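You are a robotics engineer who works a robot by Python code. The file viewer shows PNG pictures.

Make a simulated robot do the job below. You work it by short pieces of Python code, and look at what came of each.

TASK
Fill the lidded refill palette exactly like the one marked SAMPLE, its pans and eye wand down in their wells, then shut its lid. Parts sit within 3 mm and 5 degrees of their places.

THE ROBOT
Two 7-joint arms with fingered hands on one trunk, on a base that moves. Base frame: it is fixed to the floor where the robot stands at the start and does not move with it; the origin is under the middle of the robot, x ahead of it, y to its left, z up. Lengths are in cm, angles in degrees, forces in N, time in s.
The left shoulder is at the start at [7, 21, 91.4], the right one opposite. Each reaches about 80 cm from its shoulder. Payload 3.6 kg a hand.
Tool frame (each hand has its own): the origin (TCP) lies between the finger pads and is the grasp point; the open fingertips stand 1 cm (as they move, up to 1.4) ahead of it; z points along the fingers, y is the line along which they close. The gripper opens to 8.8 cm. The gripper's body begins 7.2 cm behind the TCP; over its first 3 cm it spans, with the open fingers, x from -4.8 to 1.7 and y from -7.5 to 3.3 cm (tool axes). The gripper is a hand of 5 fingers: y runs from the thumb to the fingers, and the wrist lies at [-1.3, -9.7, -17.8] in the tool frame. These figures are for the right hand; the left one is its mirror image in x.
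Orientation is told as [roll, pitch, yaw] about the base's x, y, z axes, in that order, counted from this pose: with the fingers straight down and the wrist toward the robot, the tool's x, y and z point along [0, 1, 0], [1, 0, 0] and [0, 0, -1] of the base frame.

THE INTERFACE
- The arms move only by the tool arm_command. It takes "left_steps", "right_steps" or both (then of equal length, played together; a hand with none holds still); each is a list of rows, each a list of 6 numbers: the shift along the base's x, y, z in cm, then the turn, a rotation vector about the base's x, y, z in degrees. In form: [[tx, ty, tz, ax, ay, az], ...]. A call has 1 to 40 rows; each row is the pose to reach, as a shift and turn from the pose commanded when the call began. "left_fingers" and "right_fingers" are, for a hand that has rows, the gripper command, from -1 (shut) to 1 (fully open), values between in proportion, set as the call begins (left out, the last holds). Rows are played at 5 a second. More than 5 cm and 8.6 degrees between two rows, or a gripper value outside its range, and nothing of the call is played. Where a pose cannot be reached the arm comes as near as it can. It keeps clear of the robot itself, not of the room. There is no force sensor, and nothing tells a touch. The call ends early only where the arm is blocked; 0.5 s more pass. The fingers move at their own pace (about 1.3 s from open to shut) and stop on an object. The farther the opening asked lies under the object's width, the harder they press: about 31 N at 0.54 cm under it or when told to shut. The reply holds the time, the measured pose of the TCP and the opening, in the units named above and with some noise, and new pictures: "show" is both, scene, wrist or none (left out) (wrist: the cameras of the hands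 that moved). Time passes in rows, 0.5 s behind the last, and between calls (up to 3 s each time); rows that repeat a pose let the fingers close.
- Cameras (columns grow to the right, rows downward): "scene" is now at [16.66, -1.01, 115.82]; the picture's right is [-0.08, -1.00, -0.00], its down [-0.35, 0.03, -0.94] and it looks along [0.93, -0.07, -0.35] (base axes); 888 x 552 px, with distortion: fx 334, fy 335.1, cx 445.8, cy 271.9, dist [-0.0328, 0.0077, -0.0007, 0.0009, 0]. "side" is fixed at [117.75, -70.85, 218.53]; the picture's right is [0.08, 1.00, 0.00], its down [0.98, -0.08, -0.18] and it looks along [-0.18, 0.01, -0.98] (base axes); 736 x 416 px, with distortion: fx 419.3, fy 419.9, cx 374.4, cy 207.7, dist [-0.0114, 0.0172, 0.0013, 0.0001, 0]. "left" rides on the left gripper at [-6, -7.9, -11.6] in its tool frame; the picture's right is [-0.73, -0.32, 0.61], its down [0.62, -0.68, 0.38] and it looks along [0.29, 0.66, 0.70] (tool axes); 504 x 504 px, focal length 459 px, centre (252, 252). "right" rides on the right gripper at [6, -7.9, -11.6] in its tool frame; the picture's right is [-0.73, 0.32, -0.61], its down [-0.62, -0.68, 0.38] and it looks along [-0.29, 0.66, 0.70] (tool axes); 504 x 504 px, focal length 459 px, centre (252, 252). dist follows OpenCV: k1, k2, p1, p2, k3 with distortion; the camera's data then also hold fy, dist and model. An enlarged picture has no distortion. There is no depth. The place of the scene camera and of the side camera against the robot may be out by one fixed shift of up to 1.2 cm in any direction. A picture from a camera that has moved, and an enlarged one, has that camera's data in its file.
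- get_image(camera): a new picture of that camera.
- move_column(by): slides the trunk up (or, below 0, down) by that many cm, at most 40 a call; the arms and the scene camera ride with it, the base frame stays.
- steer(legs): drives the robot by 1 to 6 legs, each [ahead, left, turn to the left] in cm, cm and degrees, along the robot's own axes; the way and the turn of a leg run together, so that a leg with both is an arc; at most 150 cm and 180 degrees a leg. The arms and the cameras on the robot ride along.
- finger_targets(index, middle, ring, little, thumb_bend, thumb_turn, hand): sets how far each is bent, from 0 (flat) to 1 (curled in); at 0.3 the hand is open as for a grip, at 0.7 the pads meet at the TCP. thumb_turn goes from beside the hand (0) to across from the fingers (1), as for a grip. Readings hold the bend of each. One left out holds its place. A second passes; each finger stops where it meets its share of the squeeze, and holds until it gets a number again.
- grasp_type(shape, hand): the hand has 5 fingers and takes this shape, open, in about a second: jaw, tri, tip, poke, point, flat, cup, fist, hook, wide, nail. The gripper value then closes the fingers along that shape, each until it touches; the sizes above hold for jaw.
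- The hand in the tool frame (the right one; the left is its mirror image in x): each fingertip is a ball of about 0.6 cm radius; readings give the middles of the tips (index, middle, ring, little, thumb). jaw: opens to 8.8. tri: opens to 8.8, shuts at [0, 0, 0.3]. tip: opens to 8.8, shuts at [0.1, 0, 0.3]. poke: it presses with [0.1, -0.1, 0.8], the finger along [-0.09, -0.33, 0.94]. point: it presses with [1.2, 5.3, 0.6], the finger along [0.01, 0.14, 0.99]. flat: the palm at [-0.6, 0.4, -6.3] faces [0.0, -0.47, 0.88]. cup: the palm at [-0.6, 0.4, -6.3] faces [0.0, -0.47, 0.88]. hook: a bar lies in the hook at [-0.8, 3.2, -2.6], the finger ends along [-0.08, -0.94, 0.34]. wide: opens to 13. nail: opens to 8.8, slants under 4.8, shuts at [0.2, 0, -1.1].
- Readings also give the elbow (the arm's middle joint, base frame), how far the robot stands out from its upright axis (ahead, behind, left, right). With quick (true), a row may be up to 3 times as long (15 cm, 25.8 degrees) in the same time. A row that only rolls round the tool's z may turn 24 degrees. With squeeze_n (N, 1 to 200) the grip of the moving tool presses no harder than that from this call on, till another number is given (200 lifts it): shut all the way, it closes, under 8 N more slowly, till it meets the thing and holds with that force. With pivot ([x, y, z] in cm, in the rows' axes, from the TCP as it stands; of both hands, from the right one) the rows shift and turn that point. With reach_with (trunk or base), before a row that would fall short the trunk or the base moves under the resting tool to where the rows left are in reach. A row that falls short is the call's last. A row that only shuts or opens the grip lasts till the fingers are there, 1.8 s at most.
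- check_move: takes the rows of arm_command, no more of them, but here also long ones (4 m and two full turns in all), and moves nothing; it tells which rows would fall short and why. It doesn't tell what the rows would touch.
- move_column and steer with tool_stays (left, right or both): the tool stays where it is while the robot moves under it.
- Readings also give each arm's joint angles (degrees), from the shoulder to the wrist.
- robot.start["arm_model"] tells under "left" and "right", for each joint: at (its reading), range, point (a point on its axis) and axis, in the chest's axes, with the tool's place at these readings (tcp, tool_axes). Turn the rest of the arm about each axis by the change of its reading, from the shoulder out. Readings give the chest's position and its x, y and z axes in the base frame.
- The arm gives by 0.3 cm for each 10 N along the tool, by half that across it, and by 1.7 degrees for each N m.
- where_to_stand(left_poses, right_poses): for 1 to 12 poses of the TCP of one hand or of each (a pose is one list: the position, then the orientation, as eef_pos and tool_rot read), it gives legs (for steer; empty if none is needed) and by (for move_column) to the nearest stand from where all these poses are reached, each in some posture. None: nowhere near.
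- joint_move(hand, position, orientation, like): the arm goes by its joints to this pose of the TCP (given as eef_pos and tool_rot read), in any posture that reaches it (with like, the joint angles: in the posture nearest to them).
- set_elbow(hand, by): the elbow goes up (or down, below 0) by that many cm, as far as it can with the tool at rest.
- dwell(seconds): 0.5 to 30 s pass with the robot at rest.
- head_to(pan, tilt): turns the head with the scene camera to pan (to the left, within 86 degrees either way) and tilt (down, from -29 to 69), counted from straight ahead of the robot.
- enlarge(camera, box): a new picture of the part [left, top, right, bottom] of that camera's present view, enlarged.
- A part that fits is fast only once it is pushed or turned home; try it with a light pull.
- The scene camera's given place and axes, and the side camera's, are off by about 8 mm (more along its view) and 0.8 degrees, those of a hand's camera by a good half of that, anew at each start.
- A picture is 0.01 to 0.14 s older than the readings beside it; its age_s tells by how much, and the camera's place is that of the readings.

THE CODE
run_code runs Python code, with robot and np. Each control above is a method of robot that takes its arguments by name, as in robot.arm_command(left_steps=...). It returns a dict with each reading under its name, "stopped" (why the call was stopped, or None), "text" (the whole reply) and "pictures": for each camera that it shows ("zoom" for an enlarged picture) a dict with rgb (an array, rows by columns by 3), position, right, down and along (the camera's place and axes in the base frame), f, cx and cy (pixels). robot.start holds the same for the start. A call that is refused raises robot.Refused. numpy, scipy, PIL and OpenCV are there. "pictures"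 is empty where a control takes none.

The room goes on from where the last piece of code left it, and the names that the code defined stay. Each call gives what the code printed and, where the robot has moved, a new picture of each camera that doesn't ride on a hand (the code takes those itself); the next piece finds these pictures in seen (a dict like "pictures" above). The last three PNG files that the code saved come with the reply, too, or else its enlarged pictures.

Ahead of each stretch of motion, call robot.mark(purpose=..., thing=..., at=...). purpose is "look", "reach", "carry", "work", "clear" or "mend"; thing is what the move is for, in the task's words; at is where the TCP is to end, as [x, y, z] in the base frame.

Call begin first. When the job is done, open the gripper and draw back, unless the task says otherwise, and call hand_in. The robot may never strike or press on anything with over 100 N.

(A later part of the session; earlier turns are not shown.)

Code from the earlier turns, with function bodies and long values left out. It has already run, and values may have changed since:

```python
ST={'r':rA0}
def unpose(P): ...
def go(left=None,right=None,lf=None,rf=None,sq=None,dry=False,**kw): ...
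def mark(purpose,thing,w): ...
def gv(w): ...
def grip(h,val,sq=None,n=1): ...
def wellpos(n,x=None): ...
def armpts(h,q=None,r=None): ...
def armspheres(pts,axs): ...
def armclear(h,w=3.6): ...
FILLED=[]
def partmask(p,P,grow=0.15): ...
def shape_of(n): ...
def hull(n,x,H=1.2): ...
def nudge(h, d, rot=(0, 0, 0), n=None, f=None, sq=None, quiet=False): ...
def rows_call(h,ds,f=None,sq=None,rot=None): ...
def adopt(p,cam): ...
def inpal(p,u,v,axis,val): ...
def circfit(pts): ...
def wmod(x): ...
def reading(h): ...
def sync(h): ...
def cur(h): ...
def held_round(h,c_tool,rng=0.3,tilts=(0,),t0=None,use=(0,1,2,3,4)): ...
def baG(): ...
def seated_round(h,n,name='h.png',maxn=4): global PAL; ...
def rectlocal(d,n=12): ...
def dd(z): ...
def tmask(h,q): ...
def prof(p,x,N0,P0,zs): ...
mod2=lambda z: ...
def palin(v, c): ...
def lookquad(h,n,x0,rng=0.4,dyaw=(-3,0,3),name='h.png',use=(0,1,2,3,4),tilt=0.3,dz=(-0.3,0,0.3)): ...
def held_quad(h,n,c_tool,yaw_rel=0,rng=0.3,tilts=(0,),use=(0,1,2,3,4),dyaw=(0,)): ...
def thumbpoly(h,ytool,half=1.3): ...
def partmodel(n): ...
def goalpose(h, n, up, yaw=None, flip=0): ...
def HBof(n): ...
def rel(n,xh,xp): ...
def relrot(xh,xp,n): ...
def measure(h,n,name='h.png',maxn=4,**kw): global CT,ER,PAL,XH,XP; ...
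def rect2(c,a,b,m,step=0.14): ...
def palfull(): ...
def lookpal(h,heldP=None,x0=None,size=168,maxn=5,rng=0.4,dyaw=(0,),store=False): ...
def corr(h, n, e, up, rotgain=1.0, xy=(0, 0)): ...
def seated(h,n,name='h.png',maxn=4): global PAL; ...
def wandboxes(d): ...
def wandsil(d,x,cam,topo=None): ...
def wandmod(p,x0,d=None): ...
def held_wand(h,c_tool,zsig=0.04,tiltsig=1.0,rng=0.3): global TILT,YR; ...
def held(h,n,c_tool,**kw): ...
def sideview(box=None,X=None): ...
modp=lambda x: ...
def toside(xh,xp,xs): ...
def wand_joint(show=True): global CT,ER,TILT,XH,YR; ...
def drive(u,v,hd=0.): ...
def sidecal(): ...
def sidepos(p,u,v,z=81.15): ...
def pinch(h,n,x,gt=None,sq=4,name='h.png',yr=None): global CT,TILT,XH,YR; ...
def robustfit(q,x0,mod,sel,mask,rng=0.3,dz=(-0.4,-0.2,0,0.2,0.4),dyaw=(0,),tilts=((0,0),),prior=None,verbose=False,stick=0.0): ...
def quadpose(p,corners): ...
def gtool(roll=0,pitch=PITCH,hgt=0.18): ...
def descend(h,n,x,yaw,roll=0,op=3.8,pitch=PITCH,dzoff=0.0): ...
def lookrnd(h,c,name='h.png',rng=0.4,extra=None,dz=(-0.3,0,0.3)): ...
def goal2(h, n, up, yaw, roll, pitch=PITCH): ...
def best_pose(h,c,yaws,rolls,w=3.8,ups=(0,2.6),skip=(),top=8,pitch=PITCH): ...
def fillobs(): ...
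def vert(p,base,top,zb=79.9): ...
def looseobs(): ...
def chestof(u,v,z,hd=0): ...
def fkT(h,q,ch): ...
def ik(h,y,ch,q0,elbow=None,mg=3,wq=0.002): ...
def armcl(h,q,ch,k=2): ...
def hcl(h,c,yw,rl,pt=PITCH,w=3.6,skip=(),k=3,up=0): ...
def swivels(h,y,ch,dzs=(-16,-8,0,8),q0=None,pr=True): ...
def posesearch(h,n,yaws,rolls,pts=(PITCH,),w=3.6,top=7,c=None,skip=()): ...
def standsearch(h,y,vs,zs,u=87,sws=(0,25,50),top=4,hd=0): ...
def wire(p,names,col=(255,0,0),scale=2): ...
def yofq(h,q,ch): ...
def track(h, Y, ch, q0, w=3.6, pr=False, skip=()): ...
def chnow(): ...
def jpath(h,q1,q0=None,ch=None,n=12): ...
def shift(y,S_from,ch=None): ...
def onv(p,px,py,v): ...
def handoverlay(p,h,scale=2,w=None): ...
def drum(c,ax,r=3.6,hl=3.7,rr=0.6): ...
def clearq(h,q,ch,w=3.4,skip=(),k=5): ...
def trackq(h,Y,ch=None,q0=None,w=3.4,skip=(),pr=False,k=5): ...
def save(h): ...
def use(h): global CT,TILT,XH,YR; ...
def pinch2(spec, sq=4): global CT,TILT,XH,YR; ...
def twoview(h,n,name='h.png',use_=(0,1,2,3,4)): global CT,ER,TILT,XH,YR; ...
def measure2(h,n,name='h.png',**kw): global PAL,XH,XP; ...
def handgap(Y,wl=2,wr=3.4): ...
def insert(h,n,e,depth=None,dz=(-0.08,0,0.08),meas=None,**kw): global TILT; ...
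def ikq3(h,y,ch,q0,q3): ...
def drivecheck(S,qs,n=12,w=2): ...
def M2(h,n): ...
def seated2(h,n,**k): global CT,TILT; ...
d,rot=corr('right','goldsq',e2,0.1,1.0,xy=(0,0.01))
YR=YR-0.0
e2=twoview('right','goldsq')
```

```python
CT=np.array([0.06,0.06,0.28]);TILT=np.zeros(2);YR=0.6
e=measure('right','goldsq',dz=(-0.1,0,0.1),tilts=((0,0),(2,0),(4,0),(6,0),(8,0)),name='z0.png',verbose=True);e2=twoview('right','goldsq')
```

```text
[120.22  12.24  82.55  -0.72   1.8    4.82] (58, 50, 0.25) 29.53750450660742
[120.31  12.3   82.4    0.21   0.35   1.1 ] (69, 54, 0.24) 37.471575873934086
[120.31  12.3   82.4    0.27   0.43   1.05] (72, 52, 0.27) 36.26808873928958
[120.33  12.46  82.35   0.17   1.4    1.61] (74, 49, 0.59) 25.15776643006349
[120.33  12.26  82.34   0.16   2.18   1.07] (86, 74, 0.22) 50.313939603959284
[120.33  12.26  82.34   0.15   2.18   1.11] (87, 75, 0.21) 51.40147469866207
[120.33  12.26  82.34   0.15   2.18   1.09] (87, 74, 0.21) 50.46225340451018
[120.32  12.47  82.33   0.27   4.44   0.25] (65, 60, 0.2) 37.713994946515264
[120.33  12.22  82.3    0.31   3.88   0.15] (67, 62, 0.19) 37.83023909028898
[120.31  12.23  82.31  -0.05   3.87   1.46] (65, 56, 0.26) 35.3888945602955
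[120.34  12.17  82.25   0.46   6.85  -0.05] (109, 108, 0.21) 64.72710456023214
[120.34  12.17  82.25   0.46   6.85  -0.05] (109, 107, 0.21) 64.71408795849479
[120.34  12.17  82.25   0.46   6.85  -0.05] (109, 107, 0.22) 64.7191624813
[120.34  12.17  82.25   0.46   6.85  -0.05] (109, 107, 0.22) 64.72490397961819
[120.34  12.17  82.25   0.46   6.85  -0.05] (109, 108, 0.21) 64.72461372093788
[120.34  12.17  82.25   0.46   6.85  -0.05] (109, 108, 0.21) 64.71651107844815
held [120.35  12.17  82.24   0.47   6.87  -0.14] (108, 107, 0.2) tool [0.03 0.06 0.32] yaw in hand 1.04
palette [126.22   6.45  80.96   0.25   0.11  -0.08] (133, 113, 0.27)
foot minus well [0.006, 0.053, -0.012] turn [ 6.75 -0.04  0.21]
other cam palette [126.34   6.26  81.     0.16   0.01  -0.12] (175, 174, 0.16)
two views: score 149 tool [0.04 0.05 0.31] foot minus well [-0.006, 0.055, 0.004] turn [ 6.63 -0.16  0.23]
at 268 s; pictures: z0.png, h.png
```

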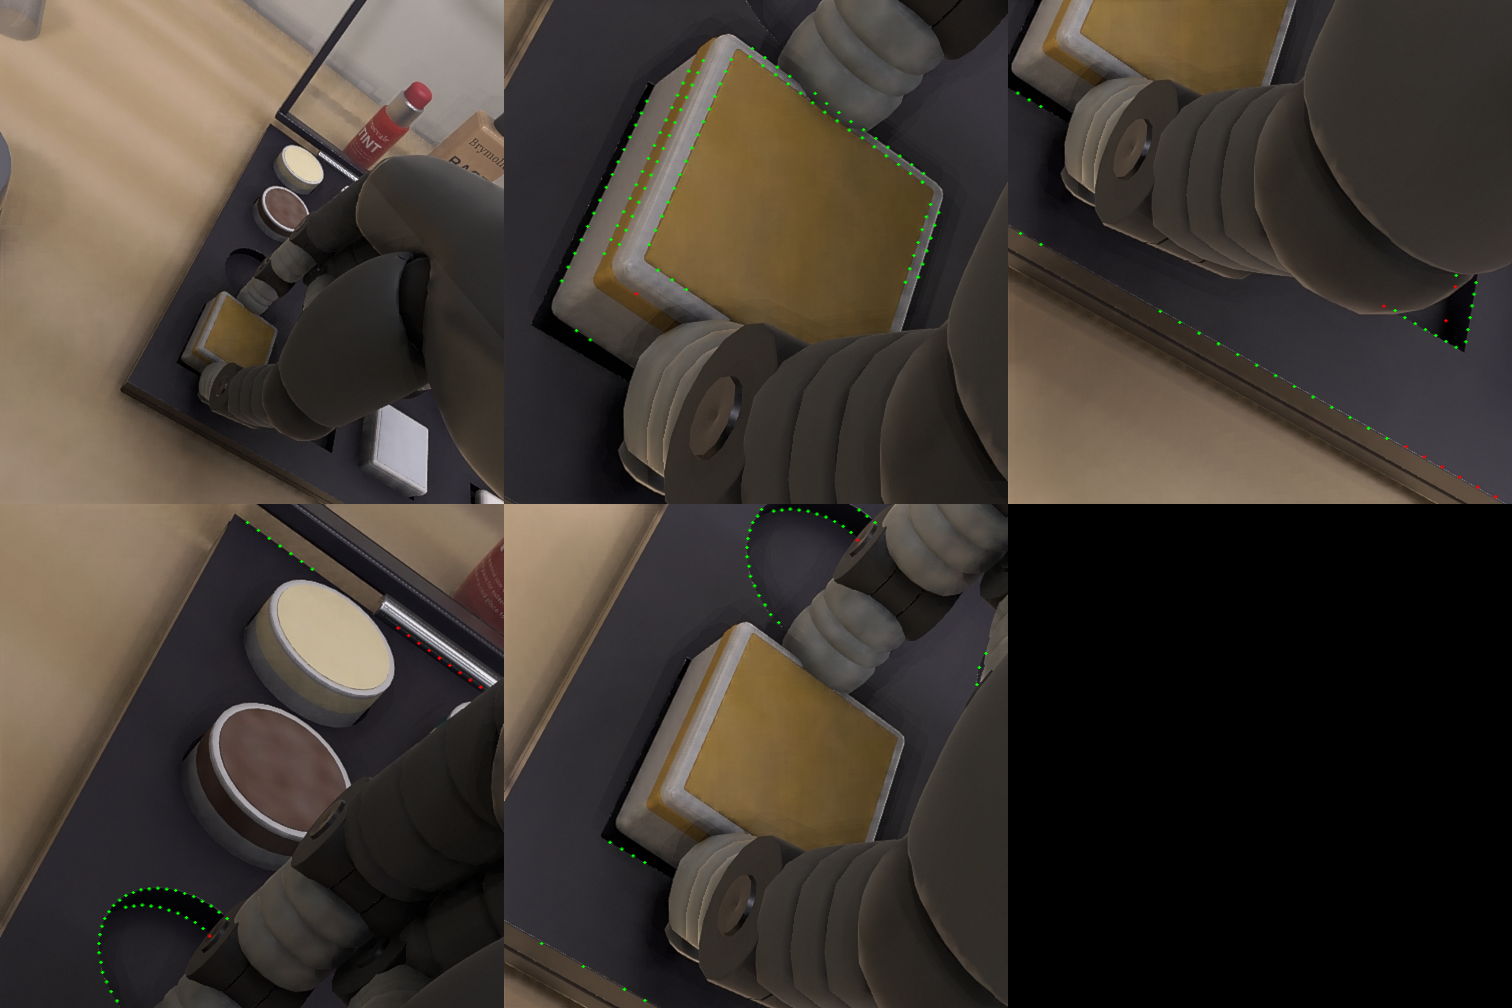

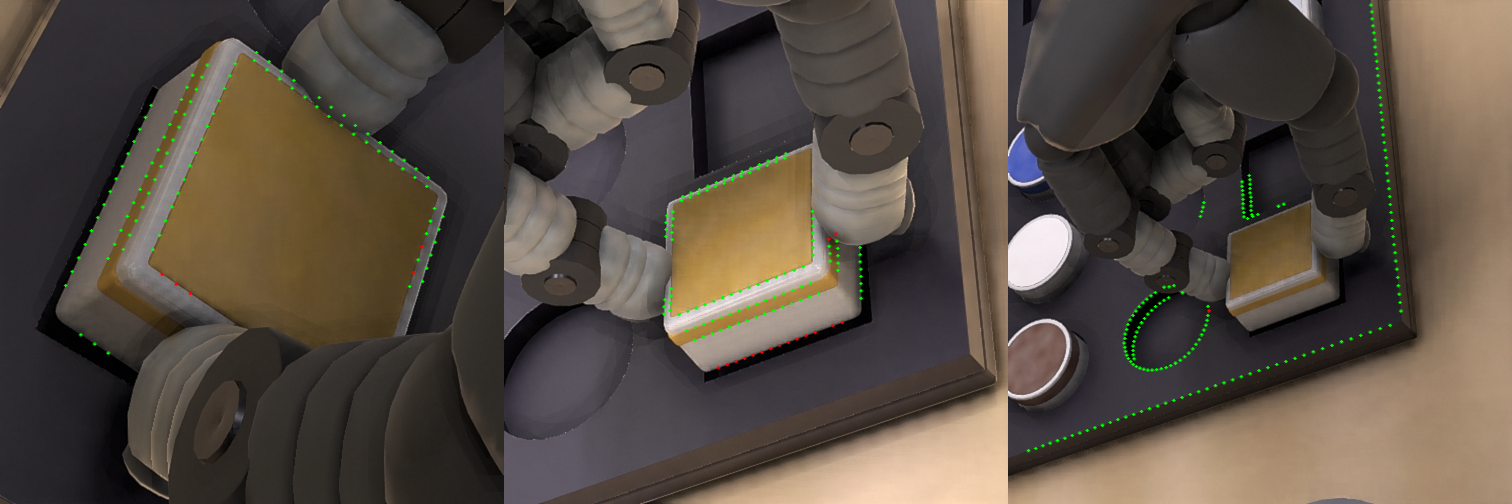

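```python
d,rot=corr('right','goldsq',e2,-0.03,1.0,xy=(0,0.01));print(d,rot)
rows_call('right',[np.r_[d*0.5,rot*0.5],np.r_[d,rot]]);TILT=np.zeros(2)
e=measure('right','goldsq',dz=(-0.1,0,0.1),tilts=((0,0),(2,0),(-2,0)),name='z0.png',use=(0,1,2,3));e2=twoview('right','goldsq',use_=(0,1,2,3))
```

```text
[ 0.01  0.14 -0.02] [-6.63  0.14 -0.24]
t 269.5 right [120.29  12.21  82.52  -0.58   3.7   -2.76] moved [ 0.02  0.13 -0.03] asked [ 0.01  0.14 -0.02 -6.63  0.14 -0.24] w 2.3
held [120.39  12.25  82.17   0.1    0.16   0.08] (90, 88, 0.19) tool [0.02 0.09 0.36] yaw in hand 0.68
palette [126.3    6.43  80.94   0.52   0.07  -0.1 ] (105, 91, 0.35)
foot minus well [-0.015, 0.028, -0.068] turn [ 0.09  0.18 -0.42]
other cam palette [126.33   6.24  81.01   0.14   0.02  -0.12] (158, 155, 0.17)
two views: score 129 tool [0.05 0.03 0.28] foot minus well [-0.071, 0.061, 0.003] turn [ 0.39  0.28 -0.33]
at 269 s; pictures: scene, side, z0.png, h.png
```

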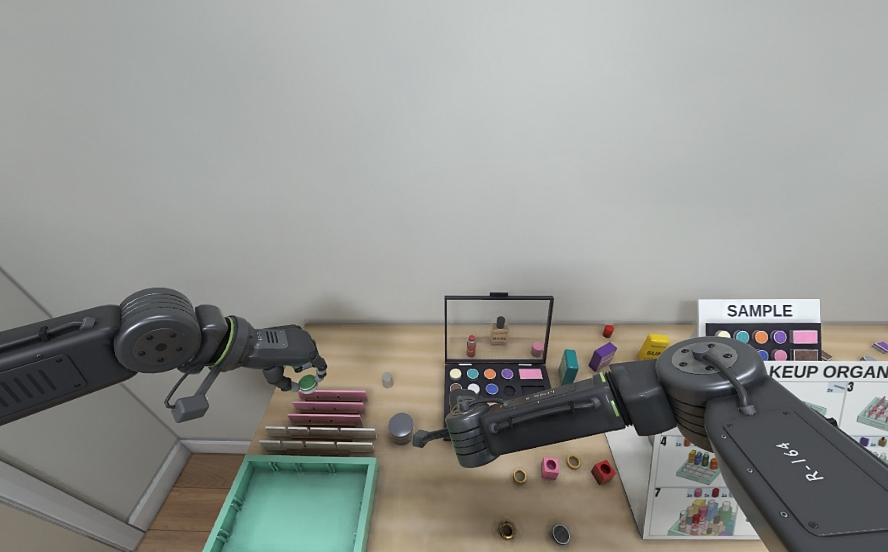

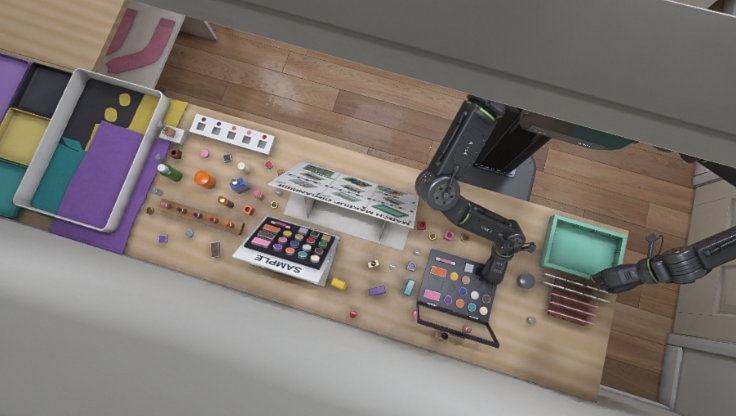

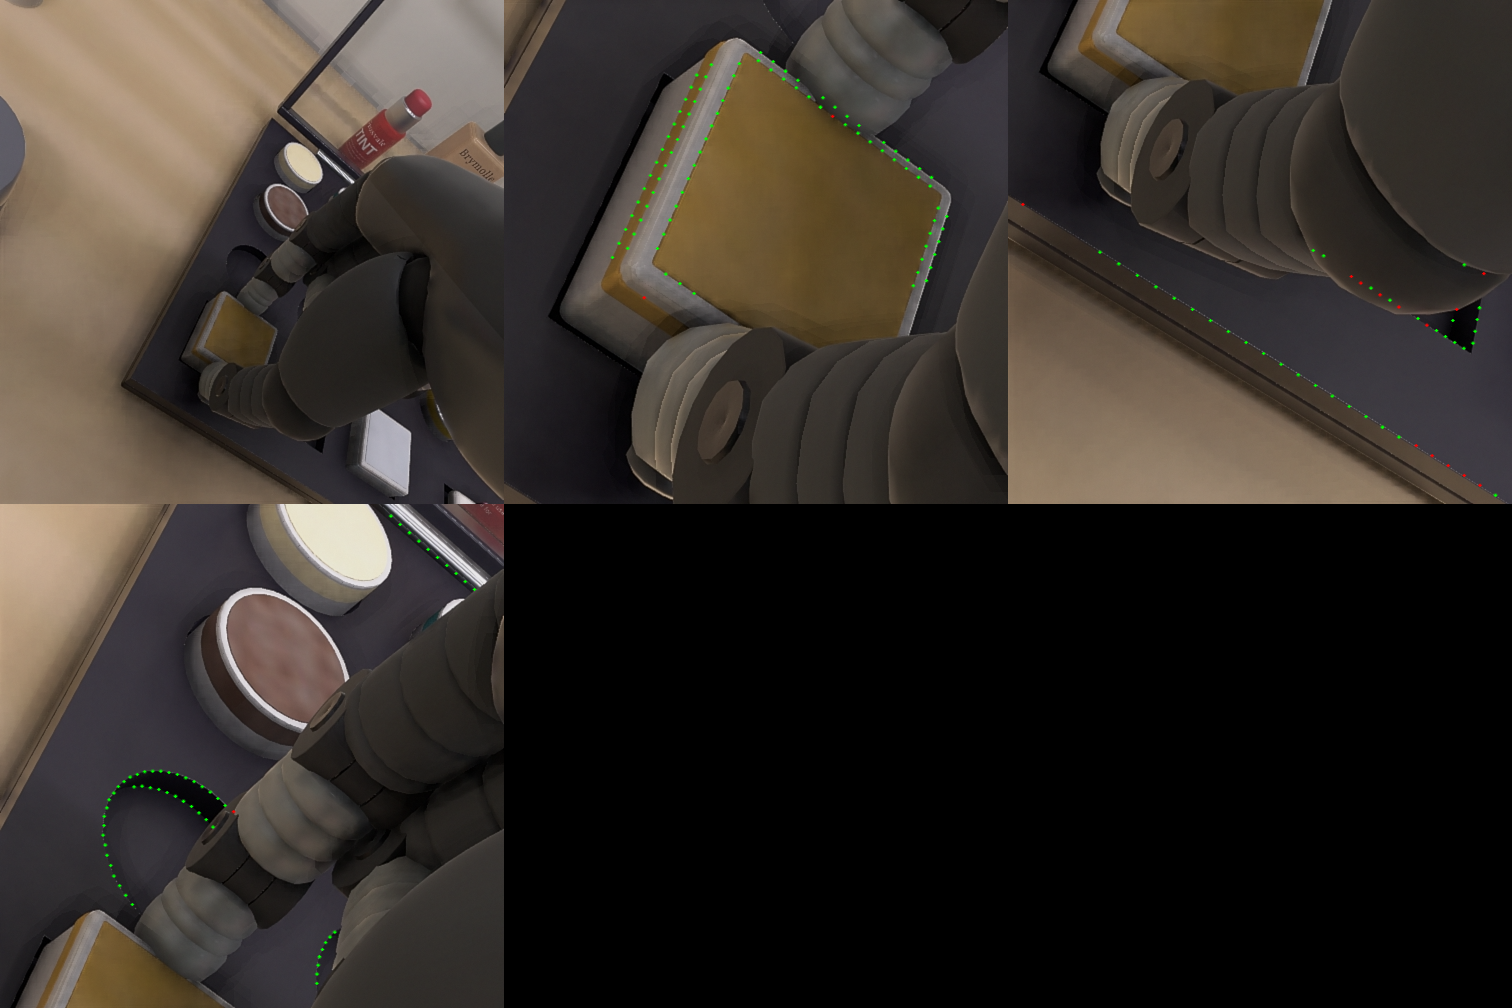

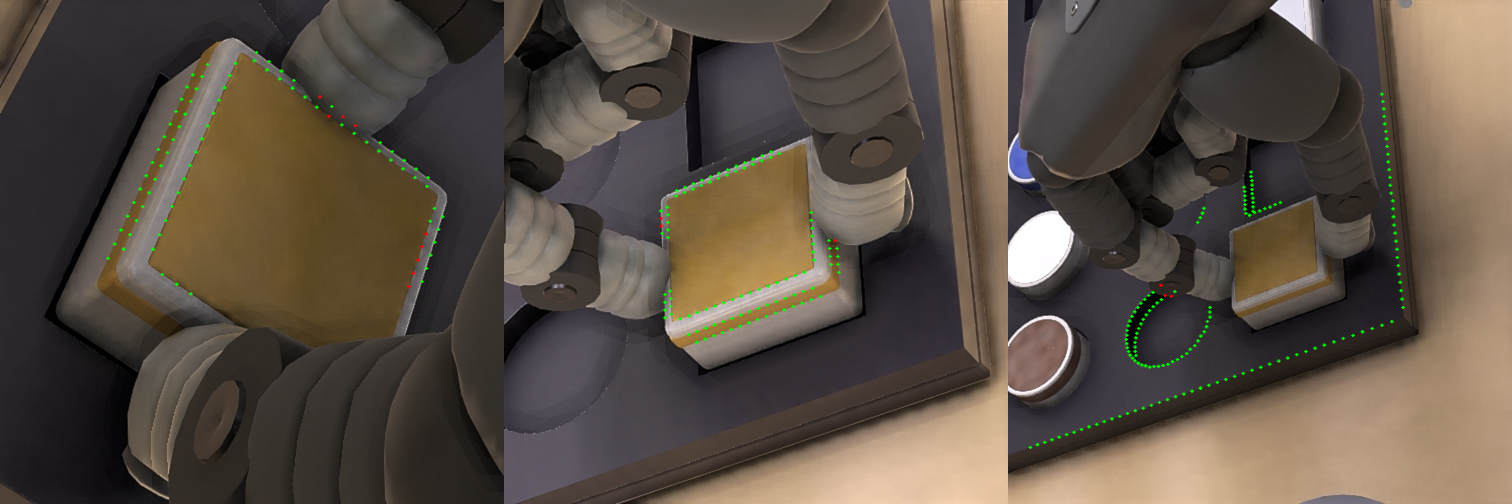

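```python
import inspect
mark('carry','gold square pan',(120.32,12.18,82.17))
r=rows_call('right',[(0.03,-0.03,-0.1),(0.03,-0.03,-0.22),(0.03,-0.03,-0.35)])
e=measure('right','goldsq',use=(0,1,2,3))
e2=twoview('right','goldsq','h2.png',use_=(0,1,2,3))
```

```text
t 270.6 right [120.4   12.21  82.15  -0.63   3.67  -2.89] moved [ 0.11  0.   -0.37] asked [ 0.03 -0.03 -0.35] w 2.29
held [120.48  12.27  81.83  -0.48  -1.47   0.54] (89, 84, 0.13) tool [0.03 0.06 0.33] yaw in hand 0.14
palette [126.3    6.38  80.9    0.18   0.09   0.01] (86, 79, 0.18)
foot minus well [0.032, 0.023, -0.379] turn [-1.56  0.56 -0.67]
other cam palette [126.33   6.25  81.01   0.14  -0.02  -0.08] (140, 139, 0.16)
two views: score 139 tool [0.05 0.04 0.29] foot minus well [0.0, 0.034, -0.341] turn [-1.6   0.76 -0.73]
at 271 s; pictures: scene, side, h.png, h2.png
```

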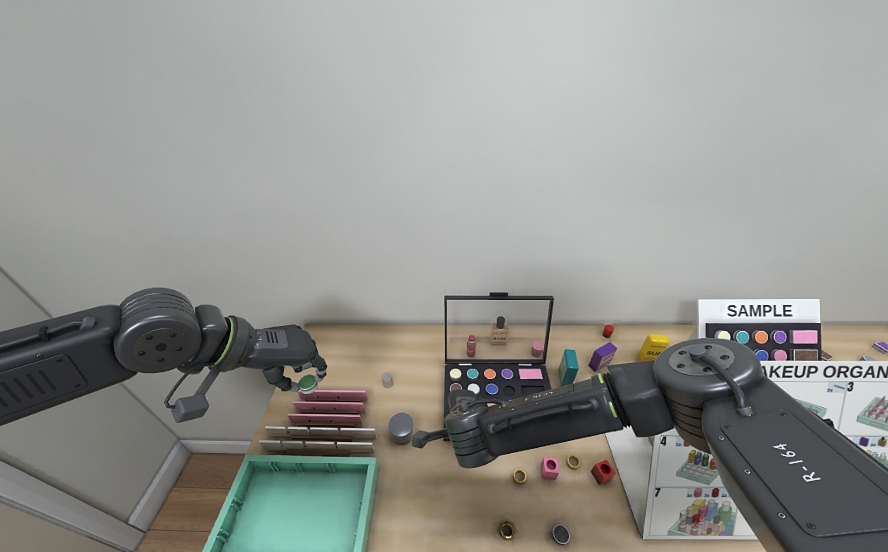

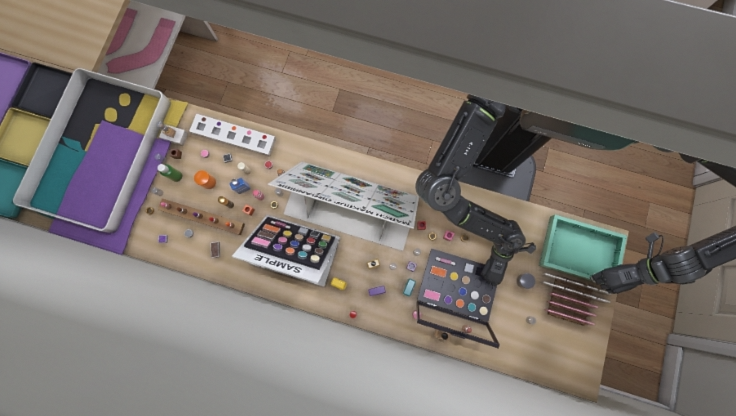

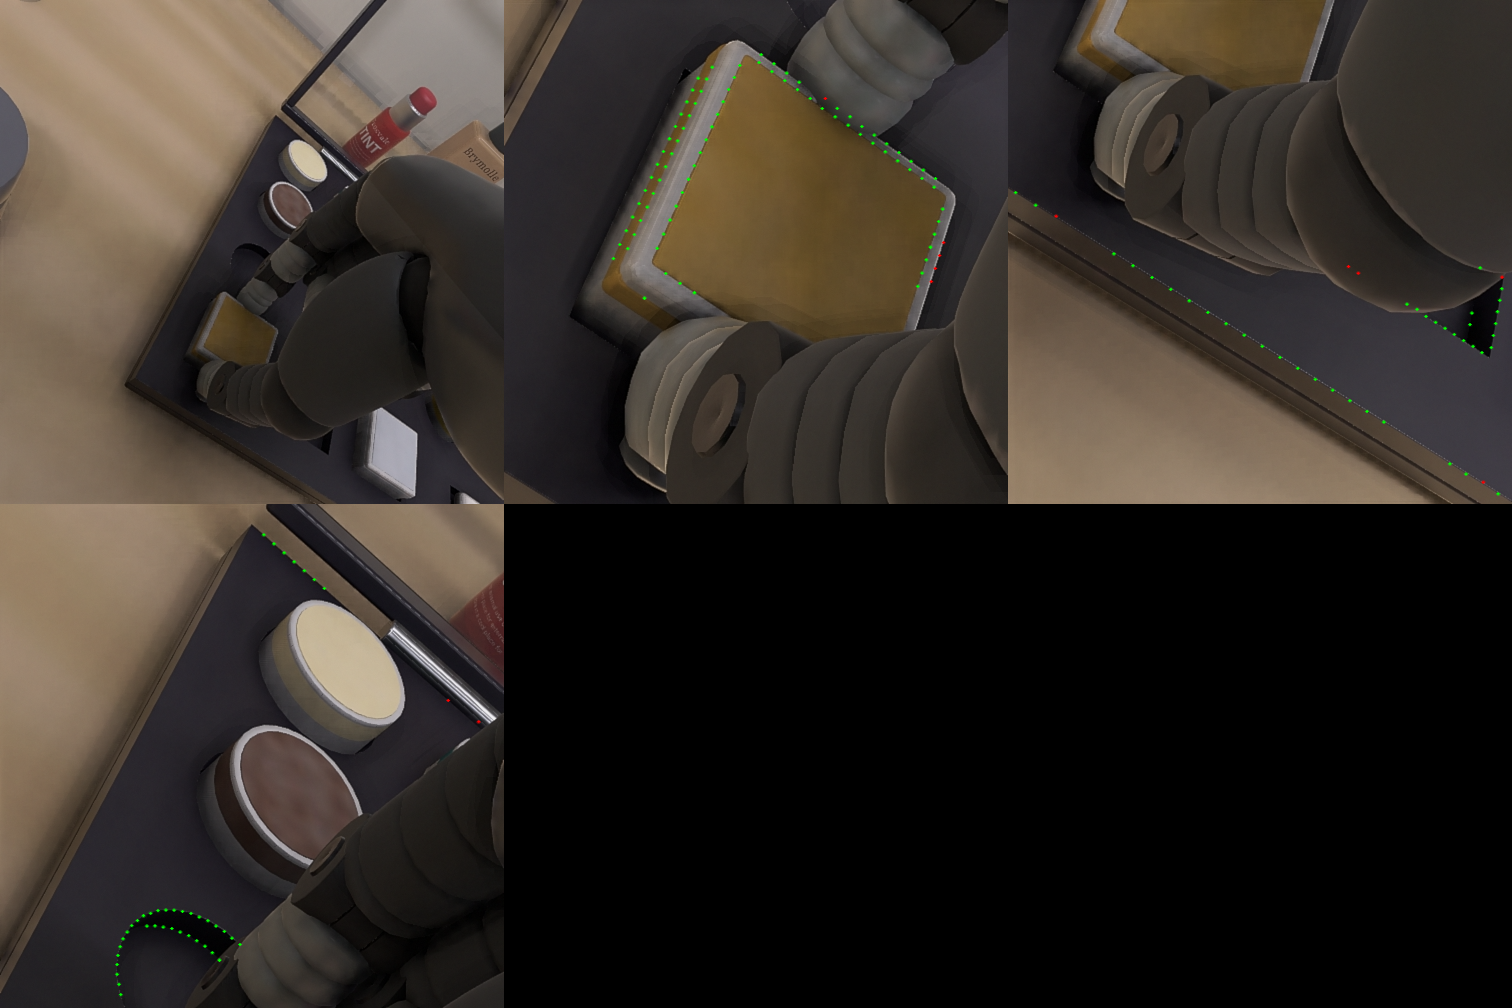

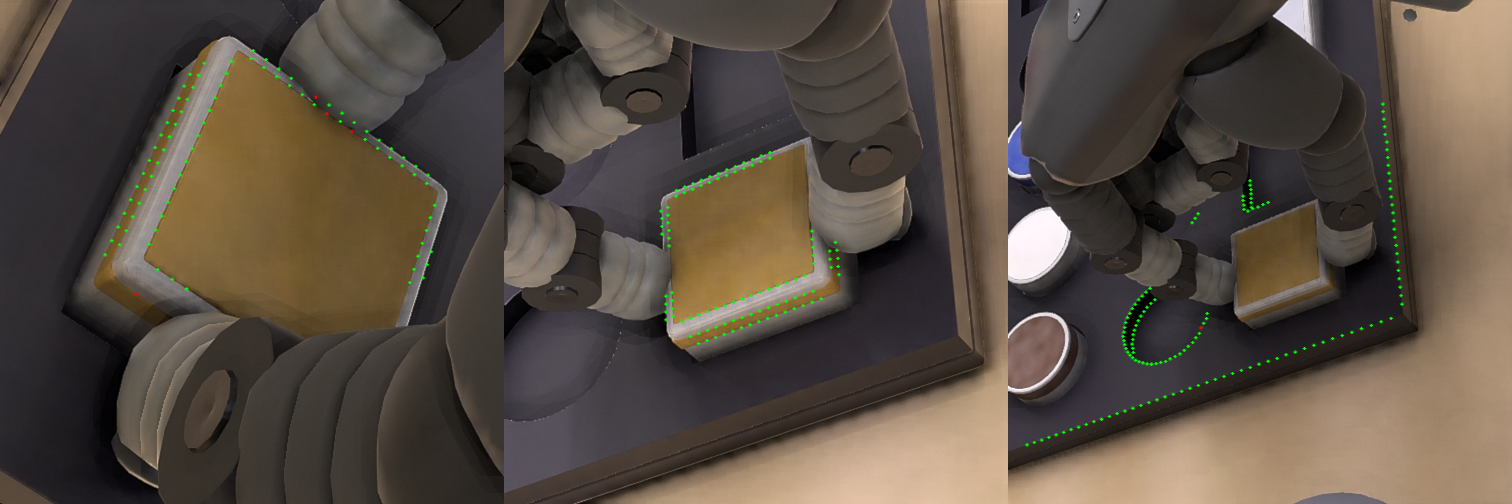

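```python
mark('clear','gold square pan',(120.4,12.21,82.15))
r=grip('right',gv(3.3))
seated('right','goldsq')
e2=seated2('right','goldsq',name='h2.png')
```

```text
t 271.8 w 3.38 tips [-0.02, 2.13, 0.3] [0.05, -2.3, 0.18] [120.38  12.23  82.14  -0.63   3.69  -2.85]
palette [126.34   6.39  80.91   0.5    0.09  -0.04] (77, 59, 0.36)
goldsq top minus well [0.08, 0.053, 0.779] turn [ 0.02 -0.04 -0.48] (122, 117, 0.13)
palette [126.34   6.39  80.91   0.53   0.09  -0.04] (76, 57, 0.36)
other cam palette [126.34   6.25  81.02   0.17  -0.02  -0.13] (120, 118, 0.15)
two views: score 116 tool [-0.15  0.14  0.55] foot minus well [0.127, -0.074, -0.628] turn [-0.33 -0.49 -0.21]
at 272 s; pictures: scene, side, h.png, h2.png
```

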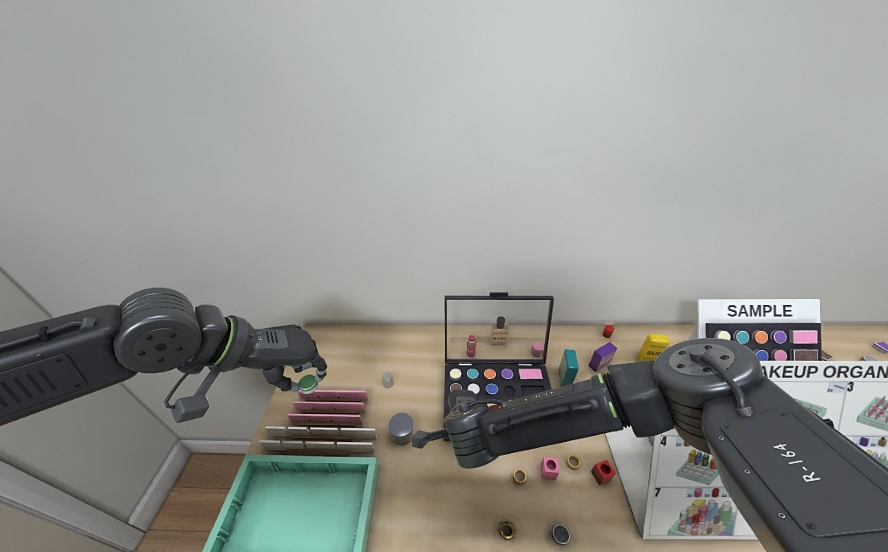

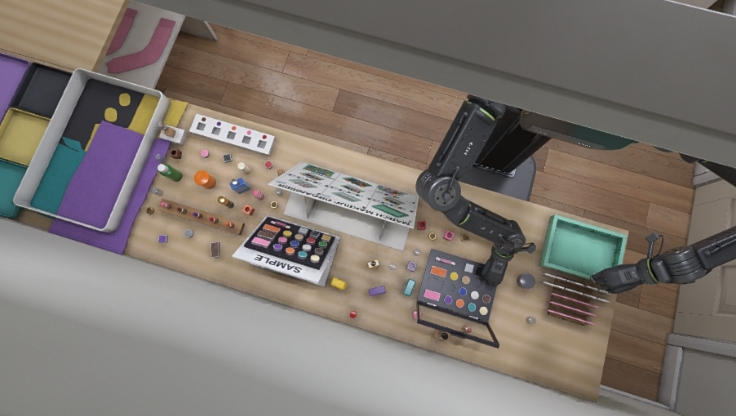

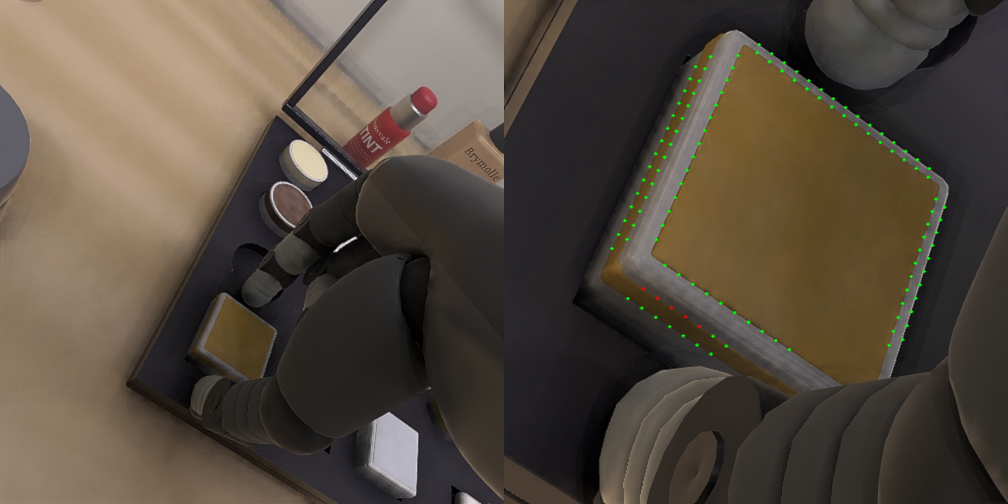

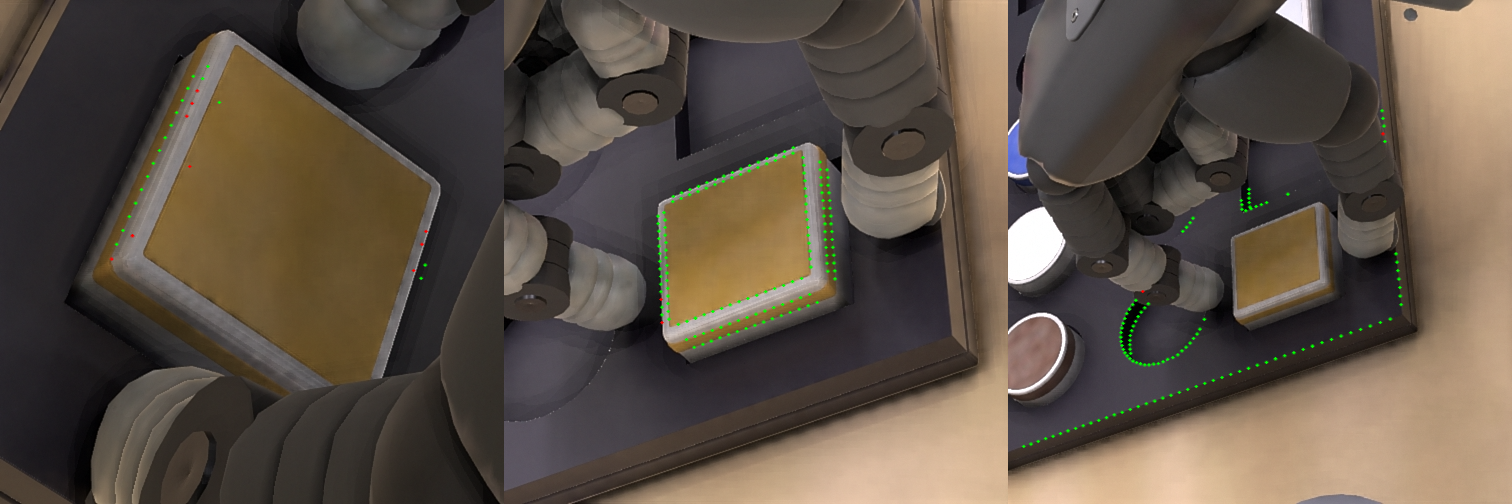

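```python
FILLED.append('goldsq');fillobs()
PAL=np.array([126.17,6.36,81.05,0.22,0,0]);use('left')
print(CT,YR,unpose(cur('left')),unpose(cur('right')))
g=goal2('left','green',0.9,-50,5);print(g)
print(ST['r']['left_joints'] if 'left_joints' in ST['r'] else list(ST['r'].keys()))
```

```text
[-0.04  0.02  0.33] 0.0 [114.81  34.55 104.07 -60.52   5.14  -2.94] [120.38  12.23  82.14  -0.63   3.69  -2.85]
(np.float64(124.18207762830909), np.float64(12.233270622136907), np.float64(83.58156277863134), np.float64(-50.0), np.float64(5.0), np.float64(-3.0))
['stopped', 'text', 'time_s', 'left_eef_pos', 'left_tool_rot', 'left_width', 'left_shape', 'left_bend', 'left_fingertips', 'left_joint angles', 'left_elbow', 'right_eef_pos', 'right_tool_rot', 'right_width', 'right_shape', 'right_bend', 'right_fingertips', 'right_joint angles', 'right_elbow', "right joints allow a turn about the tool's z of", 'trunk travel left (down, up)', 'robot x, y, heading', 'stands out', 'chest position', 'chest axes', 'head pan, tilt', 'pictures']
at 272 s; pictures: none, as the robot has not moved
```

```python
g=tuple(float(x) for x in g)
wr=[(120.38,12.23,85.5,-0.6,3.7,-2.85),(120.5,9,93,8,3,-3),(122,-2,102,35,1,-3),(124,-14,105,60,0,-3)]
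wl=[(116,33,103,-59,5,-3),(119.5,26,99,-55,5,-3),(123,15.5,92,-51,5,-3),(g[0],g[1],87,-50,5,-3),g]
Y=go(left=wl,right=wr,dry=True,v0=0.7)
trackq('right',Y['right'],w=3.3,skip=('in_goldsq',));trackq('left',Y['left'],w=2.3,pr=True);handgap(Y,2.3,3.3)
```

```text
15 rows; every row is in reach
9 [122.5  -5.3 103.2  42.3   0.6  -3. ] [111, 59, -126, 113, 84, -30, 15] 0.0 [(8.18, 'card', 'flange'), (9.0, 'palette', 'tips'), (9.0, 'table', 'tips')]
right 15 worst [(2.79, 'palette', 'curled', 0), (3.81, 'in_brown', 'tips', 0), (4.66, 'in_silversq', 'curled', 0), (4.66, 'table', 'curled', 0), (4.85, 'card', 'thumb', 14)] end q [103, 67, -113, 96, 122, -47, -45] [ 93. -35. 128.]
0 [115.1  34.2 103.8 -60.1   5.1  -3. ] [93, 76, -103, 126, 89, -42, -14] 0.0 [(9.0, 'palette', 'tips'), (9.0, 'table', 'tips'), (18.02, 'greydiv', 'tips')]
1 [115.8  33.3 103.2 -59.3   5.   -3. ] [92, 73, -103, 125, 86, -41, -10] 0.0 [(9.0, 'palette', 'tips'), (9.0, 'table', 'tips'), (17.4, 'greydiv', 'tips')]
2 [116.7  31.9 102.3 -58.2   5.   -3. ] [91, 70, -103, 123, 81, -39, -5] 0.0 [(9.0, 'palette', 'tips'), (9.0, 'table', 'tips'), (16.51, 'greydiv', 'tips')]
3 [117.8  29.8 101.2 -56.9   5.   -3. ] [89, 65, -103, 122, 75, -39, 3] 0.0 [(9.0, 'palette', 'tips'), (9.0, 'table', 'tips'), (15.36, 'greydiv', 'tips')]
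4 [119.   27.3  99.8 -55.6   5.   -3. ] [87, 59, -103, 119, 68, -38, 11] 0.0 [(9.0, 'palette', 'tips'), (9.0, 'table', 'tips'), (13.96, 'greydiv', 'tips')]
5 [120.1  24.6  98.1 -54.4   5.   -3. ] [84, 53, -102, 116, 62, -39, 18] 0.0 [(9.0, 'palette', 'tips'), (9.0, 'table', 'tips'), (12.37, 'greydiv', 'tips')]
6 [121.   21.8  96.6 -53.2   5.   -3. ] [81, 47, -101, 113, 56, -40, 24] 0.0 [(9.0, 'palette', 'tips'), (9.0, 'table', 'tips'), (11.34, 'greydiv', 'tips')]
7 [121.9  19.   94.9 -52.2   5.   -3. ] [78, 41, -100, 109, 52, -41, 29] 0.0 [(9.0, 'palette', 'tips'), (9.0, 'table', 'tips'), (10.05, 'jar', 'tips')]
8 [122.7  16.4  92.9 -51.3   5.   -3. ] [75, 36, -100, 104, 48, -41, 32] 0.0 [(8.51, 'jar', 'tips'), (9.0, 'palette', 'tips'), (9.0, 'table', 'tips')]
9 [123.4  14.3  90.7 -50.6   5.   -3. ] [72, 31, -100, 98, 45, -40, 34] 0.0 [(7.63, 'jar', 'tips'), (8.24, 'in_goldsq', 'tips'), (8.5, 'in_brown', 'tips')]
10 [124.   12.7  88.7 -50.1   5.   -3. ] [70, 27, -100, 93, 43, -39, 35] 0.0 [(6.02, 'in_goldsq', 'tips'), (6.38, 'in_brown', 'tips'), (6.78, 'in_white', 'tips')]
11 [124.2  12.2  86.7 -50.    5.   -3. ] [68, 25, -100, 90, 41, -38, 35] 0.0 [(4.07, 'in_goldsq', 'tips'), (4.47, 'in_brown', 'tips'), (4.78, 'in_white', 'tips')]
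12 [124.2  12.2  85.1 -50.    5.   -3. ] [66, 24, -100, 88, 40, -36, 35] 0.0 [(2.6, 'in_goldsq', 'tips'), (3.07, 'in_brown', 'tips'), (3.48, 'in_white', 'tips')]
13 [124.2  12.2  84.1 -50.    5.   -3. ] [65, 24, -100, 86, 39, -35, 35] 0.0 [(1.7, 'in_goldsq', 'tips'), (2.25, 'in_brown', 'tips'), (2.76, 'in_white', 'tips')]
14 [124.2  12.2  83.6 -50.    5.   -3. ] [65, 23, -100, 85, 39, -34, 35] 0.0 [(1.32, 'in_goldsq', 'tips'), (1.92, 'in_brown', 'tips'), (2.48, 'in_white', 'tips')]
left 15 worst [(1.32, 'in_goldsq', 'tips', 14), (1.92, 'in_brown', 'tips', 14), (2.48, 'in_white', 'tips', 14), (3.75, 'palette', 'curled', 14), (4.92, 'in_tan', 'tips', 14)] end q [65, 23, -100, 85, 39, -34, 35] [105.  44. 113.]
gap between hands 11.5 3
at 272 s; pictures: scene, side
```

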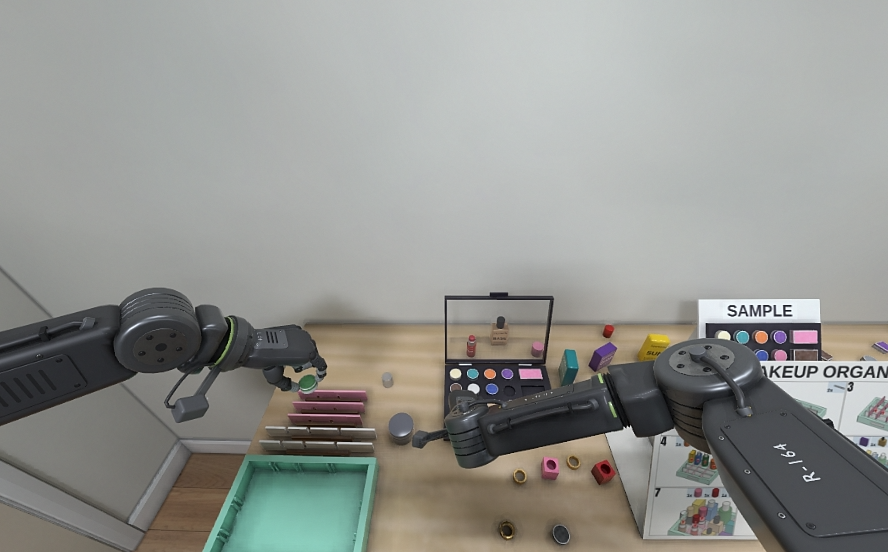

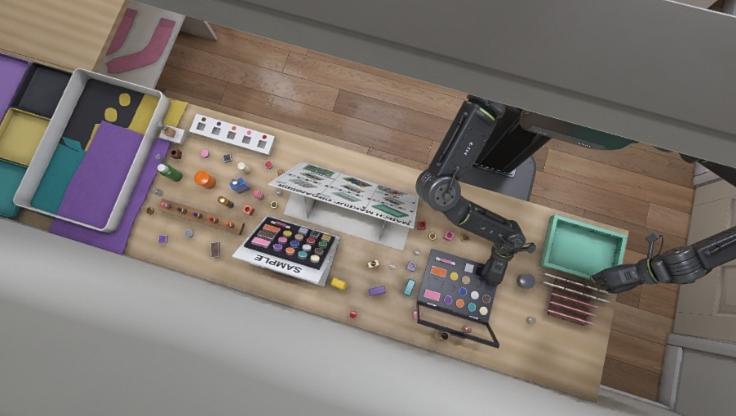

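```python
trackq('right',Y['right'],w=3.3,skip=('in_goldsq',),pr=True);print(ST['r']['right_joint angles'])
```

```text
0 [120.4  12.2  82.8  -0.6   3.7  -2.9] [71, 19, -117, 97, 21, -65, 112] 0.0 [(2.79, 'palette', 'curled'), (3.81, 'in_brown', 'tips'), (4.66, 'in_silversq', 'curled')]
1 [120.4  12.2  84.4  -0.6   3.7  -2.9] [73, 19, -116, 99, 23, -67, 111] 0.0 [(4.37, 'in_brown', 'tips'), (4.38, 'palette', 'curled'), (5.48, 'in_white', 'tips')]
2 [120.4  12.1  86.9  -0.2   3.7  -2.9] [76, 21, -115, 103, 25, -68, 110] 0.0 [(5.98, 'in_brown', 'tips'), (6.79, 'in_white', 'tips'), (6.89, 'palette', 'curled')]
3 [120.4  10.8  90.1   3.3   3.4  -2.9] [81, 25, -115, 109, 28, -67, 106] 0.0 [(8.69, 'in_brown', 'tips'), (8.81, 'in_silversq', 'tips'), (8.92, 'in_white', 'tips')]
4 [120.5   8.7  93.4   8.8   2.9  -3. ] [86, 31, -115, 114, 31, -63, 99] 0.0 [(9.0, 'palette', 'tips'), (9.0, 'table', 'tips'), (10.77, 'card', 'fore')]
5 [120.8   6.2  96.4  15.2   2.4  -3. ] [92, 38, -117, 118, 35, -56, 90] 0.0 [(9.0, 'palette', 'tips'), (9.0, 'table', 'tips'), (12.11, 'card', 'fore')]
6 [121.2   3.5  98.8  22.    1.9  -3. ] [98, 44, -119, 120, 41, -48, 78] 0.0 [(9.0, 'palette', 'tips'), (9.0, 'table', 'tips'), (12.72, 'card', 'fore')]
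7 [121.6   0.7 100.7  28.8   1.4  -3. ] [104, 50, -123, 119, 50, -39, 63] 0.0 [(9.0, 'palette', 'tips'), (9.0, 'table', 'tips'), (11.91, 'card', 'flange')]
8 [122.   -2.2 102.1  35.5   1.   -3. ] [110, 54, -127, 117, 64, -32, 43] 0.0 [(9.0, 'palette', 'tips'), (9.0, 'table', 'tips'), (9.79, 'card', 'flange')]
9 [122.5  -5.3 103.2  42.3   0.6  -3. ] [111, 59, -126, 113, 84, -30, 15] 0.0 [(8.18, 'card', 'flange'), (9.0, 'palette', 'tips'), (9.0, 'table', 'tips')]
10 [123.   -8.2 104.1  48.4   0.4  -3. ] [108, 63, -121, 109, 100, -34, -10] 0.0 [(7.57, 'card', 'flange'), (9.0, 'palette', 'tips'), (9.0, 'table', 'tips')]
11 [123.4 -10.6 104.6  53.2   0.2  -3. ] [106, 66, -117, 104, 111, -39, -26] 0.0 [(5.93, 'card', 'thumb'), (9.0, 'palette', 'tips'), (9.0, 'table', 'tips')]
12 [123.7 -12.4 104.9  56.8   0.1  -3. ] [104, 66, -114, 100, 117, -43, -37] 0.0 [(5.1, 'card', 'thumb'), (9.0, 'palette', 'tips'), (9.0, 'table', 'tips')]
13 [123.9 -13.5 105.   59.    0.   -3. ] [103, 67, -113, 98, 120, -45, -43] 0.0 [(4.87, 'card', 'thumb'), (9.0, 'palette', 'tips'), (9.0, 'table', 'tips')]
14 [124. -14. 105.  60.   0.  -3.] [103, 67, -113, 96, 122, -47, -45] 0.0 [(4.85, 'card', 'thumb'), (9.0, 'palette', 'tips'), (9.0, 'table', 'tips')]
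right 15 worst [(2.79, 'palette', 'curled', 0), (3.81, 'in_brown', 'tips', 0), (4.66, 'in_silversq', 'curled', 0), (4.66, 'table', 'curled', 0), (4.85, 'card', 'thumb', 14)] end q [103, 67, -113, 96, 122, -47, -45] [ 93. -35. 128.]
[70.8, 18.2, -116.9, 96.3, 20.3, -65.5, 112.0]
at 272 s; pictures: none, as the robot has not moved
```

```python
mark('carry','green round pan',g)
r=go(left=wl,right=wr,v0=0.7,vmax=3.7)
e=measure('left','green')
e2=twoview('left','green','h2.png')
```

```text
left [124.06  12.15  83.63 -49.96   5.14  -2.82] w 2.06 elbow [104.36  44.09 112.19] q [63.9, 23.9, -99.9, 85.8, 37.8, -34.7, 35.3]
right [124.06 -13.99 104.93  60.07   0.27  -3.11] w 3.22 elbow [ 93.15 -35.08 127.34] q [100.4, 67.3, -109.6, 97.2, 119.7, -47.0, -43.6]
t 276.3 chest [ 71.93  12.87 125.8 ] stopped None
held [124.2   12.16  83.24 -49.96   0.04   0.39] (115, 103, 0.33) tool [0.08 0.07 0.4 ] yaw in hand 0.0
palette [126.11   6.34  81.02   0.25   0.02  -0.09] (556, 523, 0.2)
foot minus well [0.066, -0.02, 0.919] turn [0.3 0.3 0. ]
other cam palette [126.14   6.57  80.92   0.33   0.21   0.02] (190, 190, 0.16)
two views: score 117 tool [0.1  0.11 0.44] foot minus well [0.115, -0.035, 0.874] turn [0.17 0.12 0.  ]
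at 276 s; pictures: scene, side, h.png, h2.png
```

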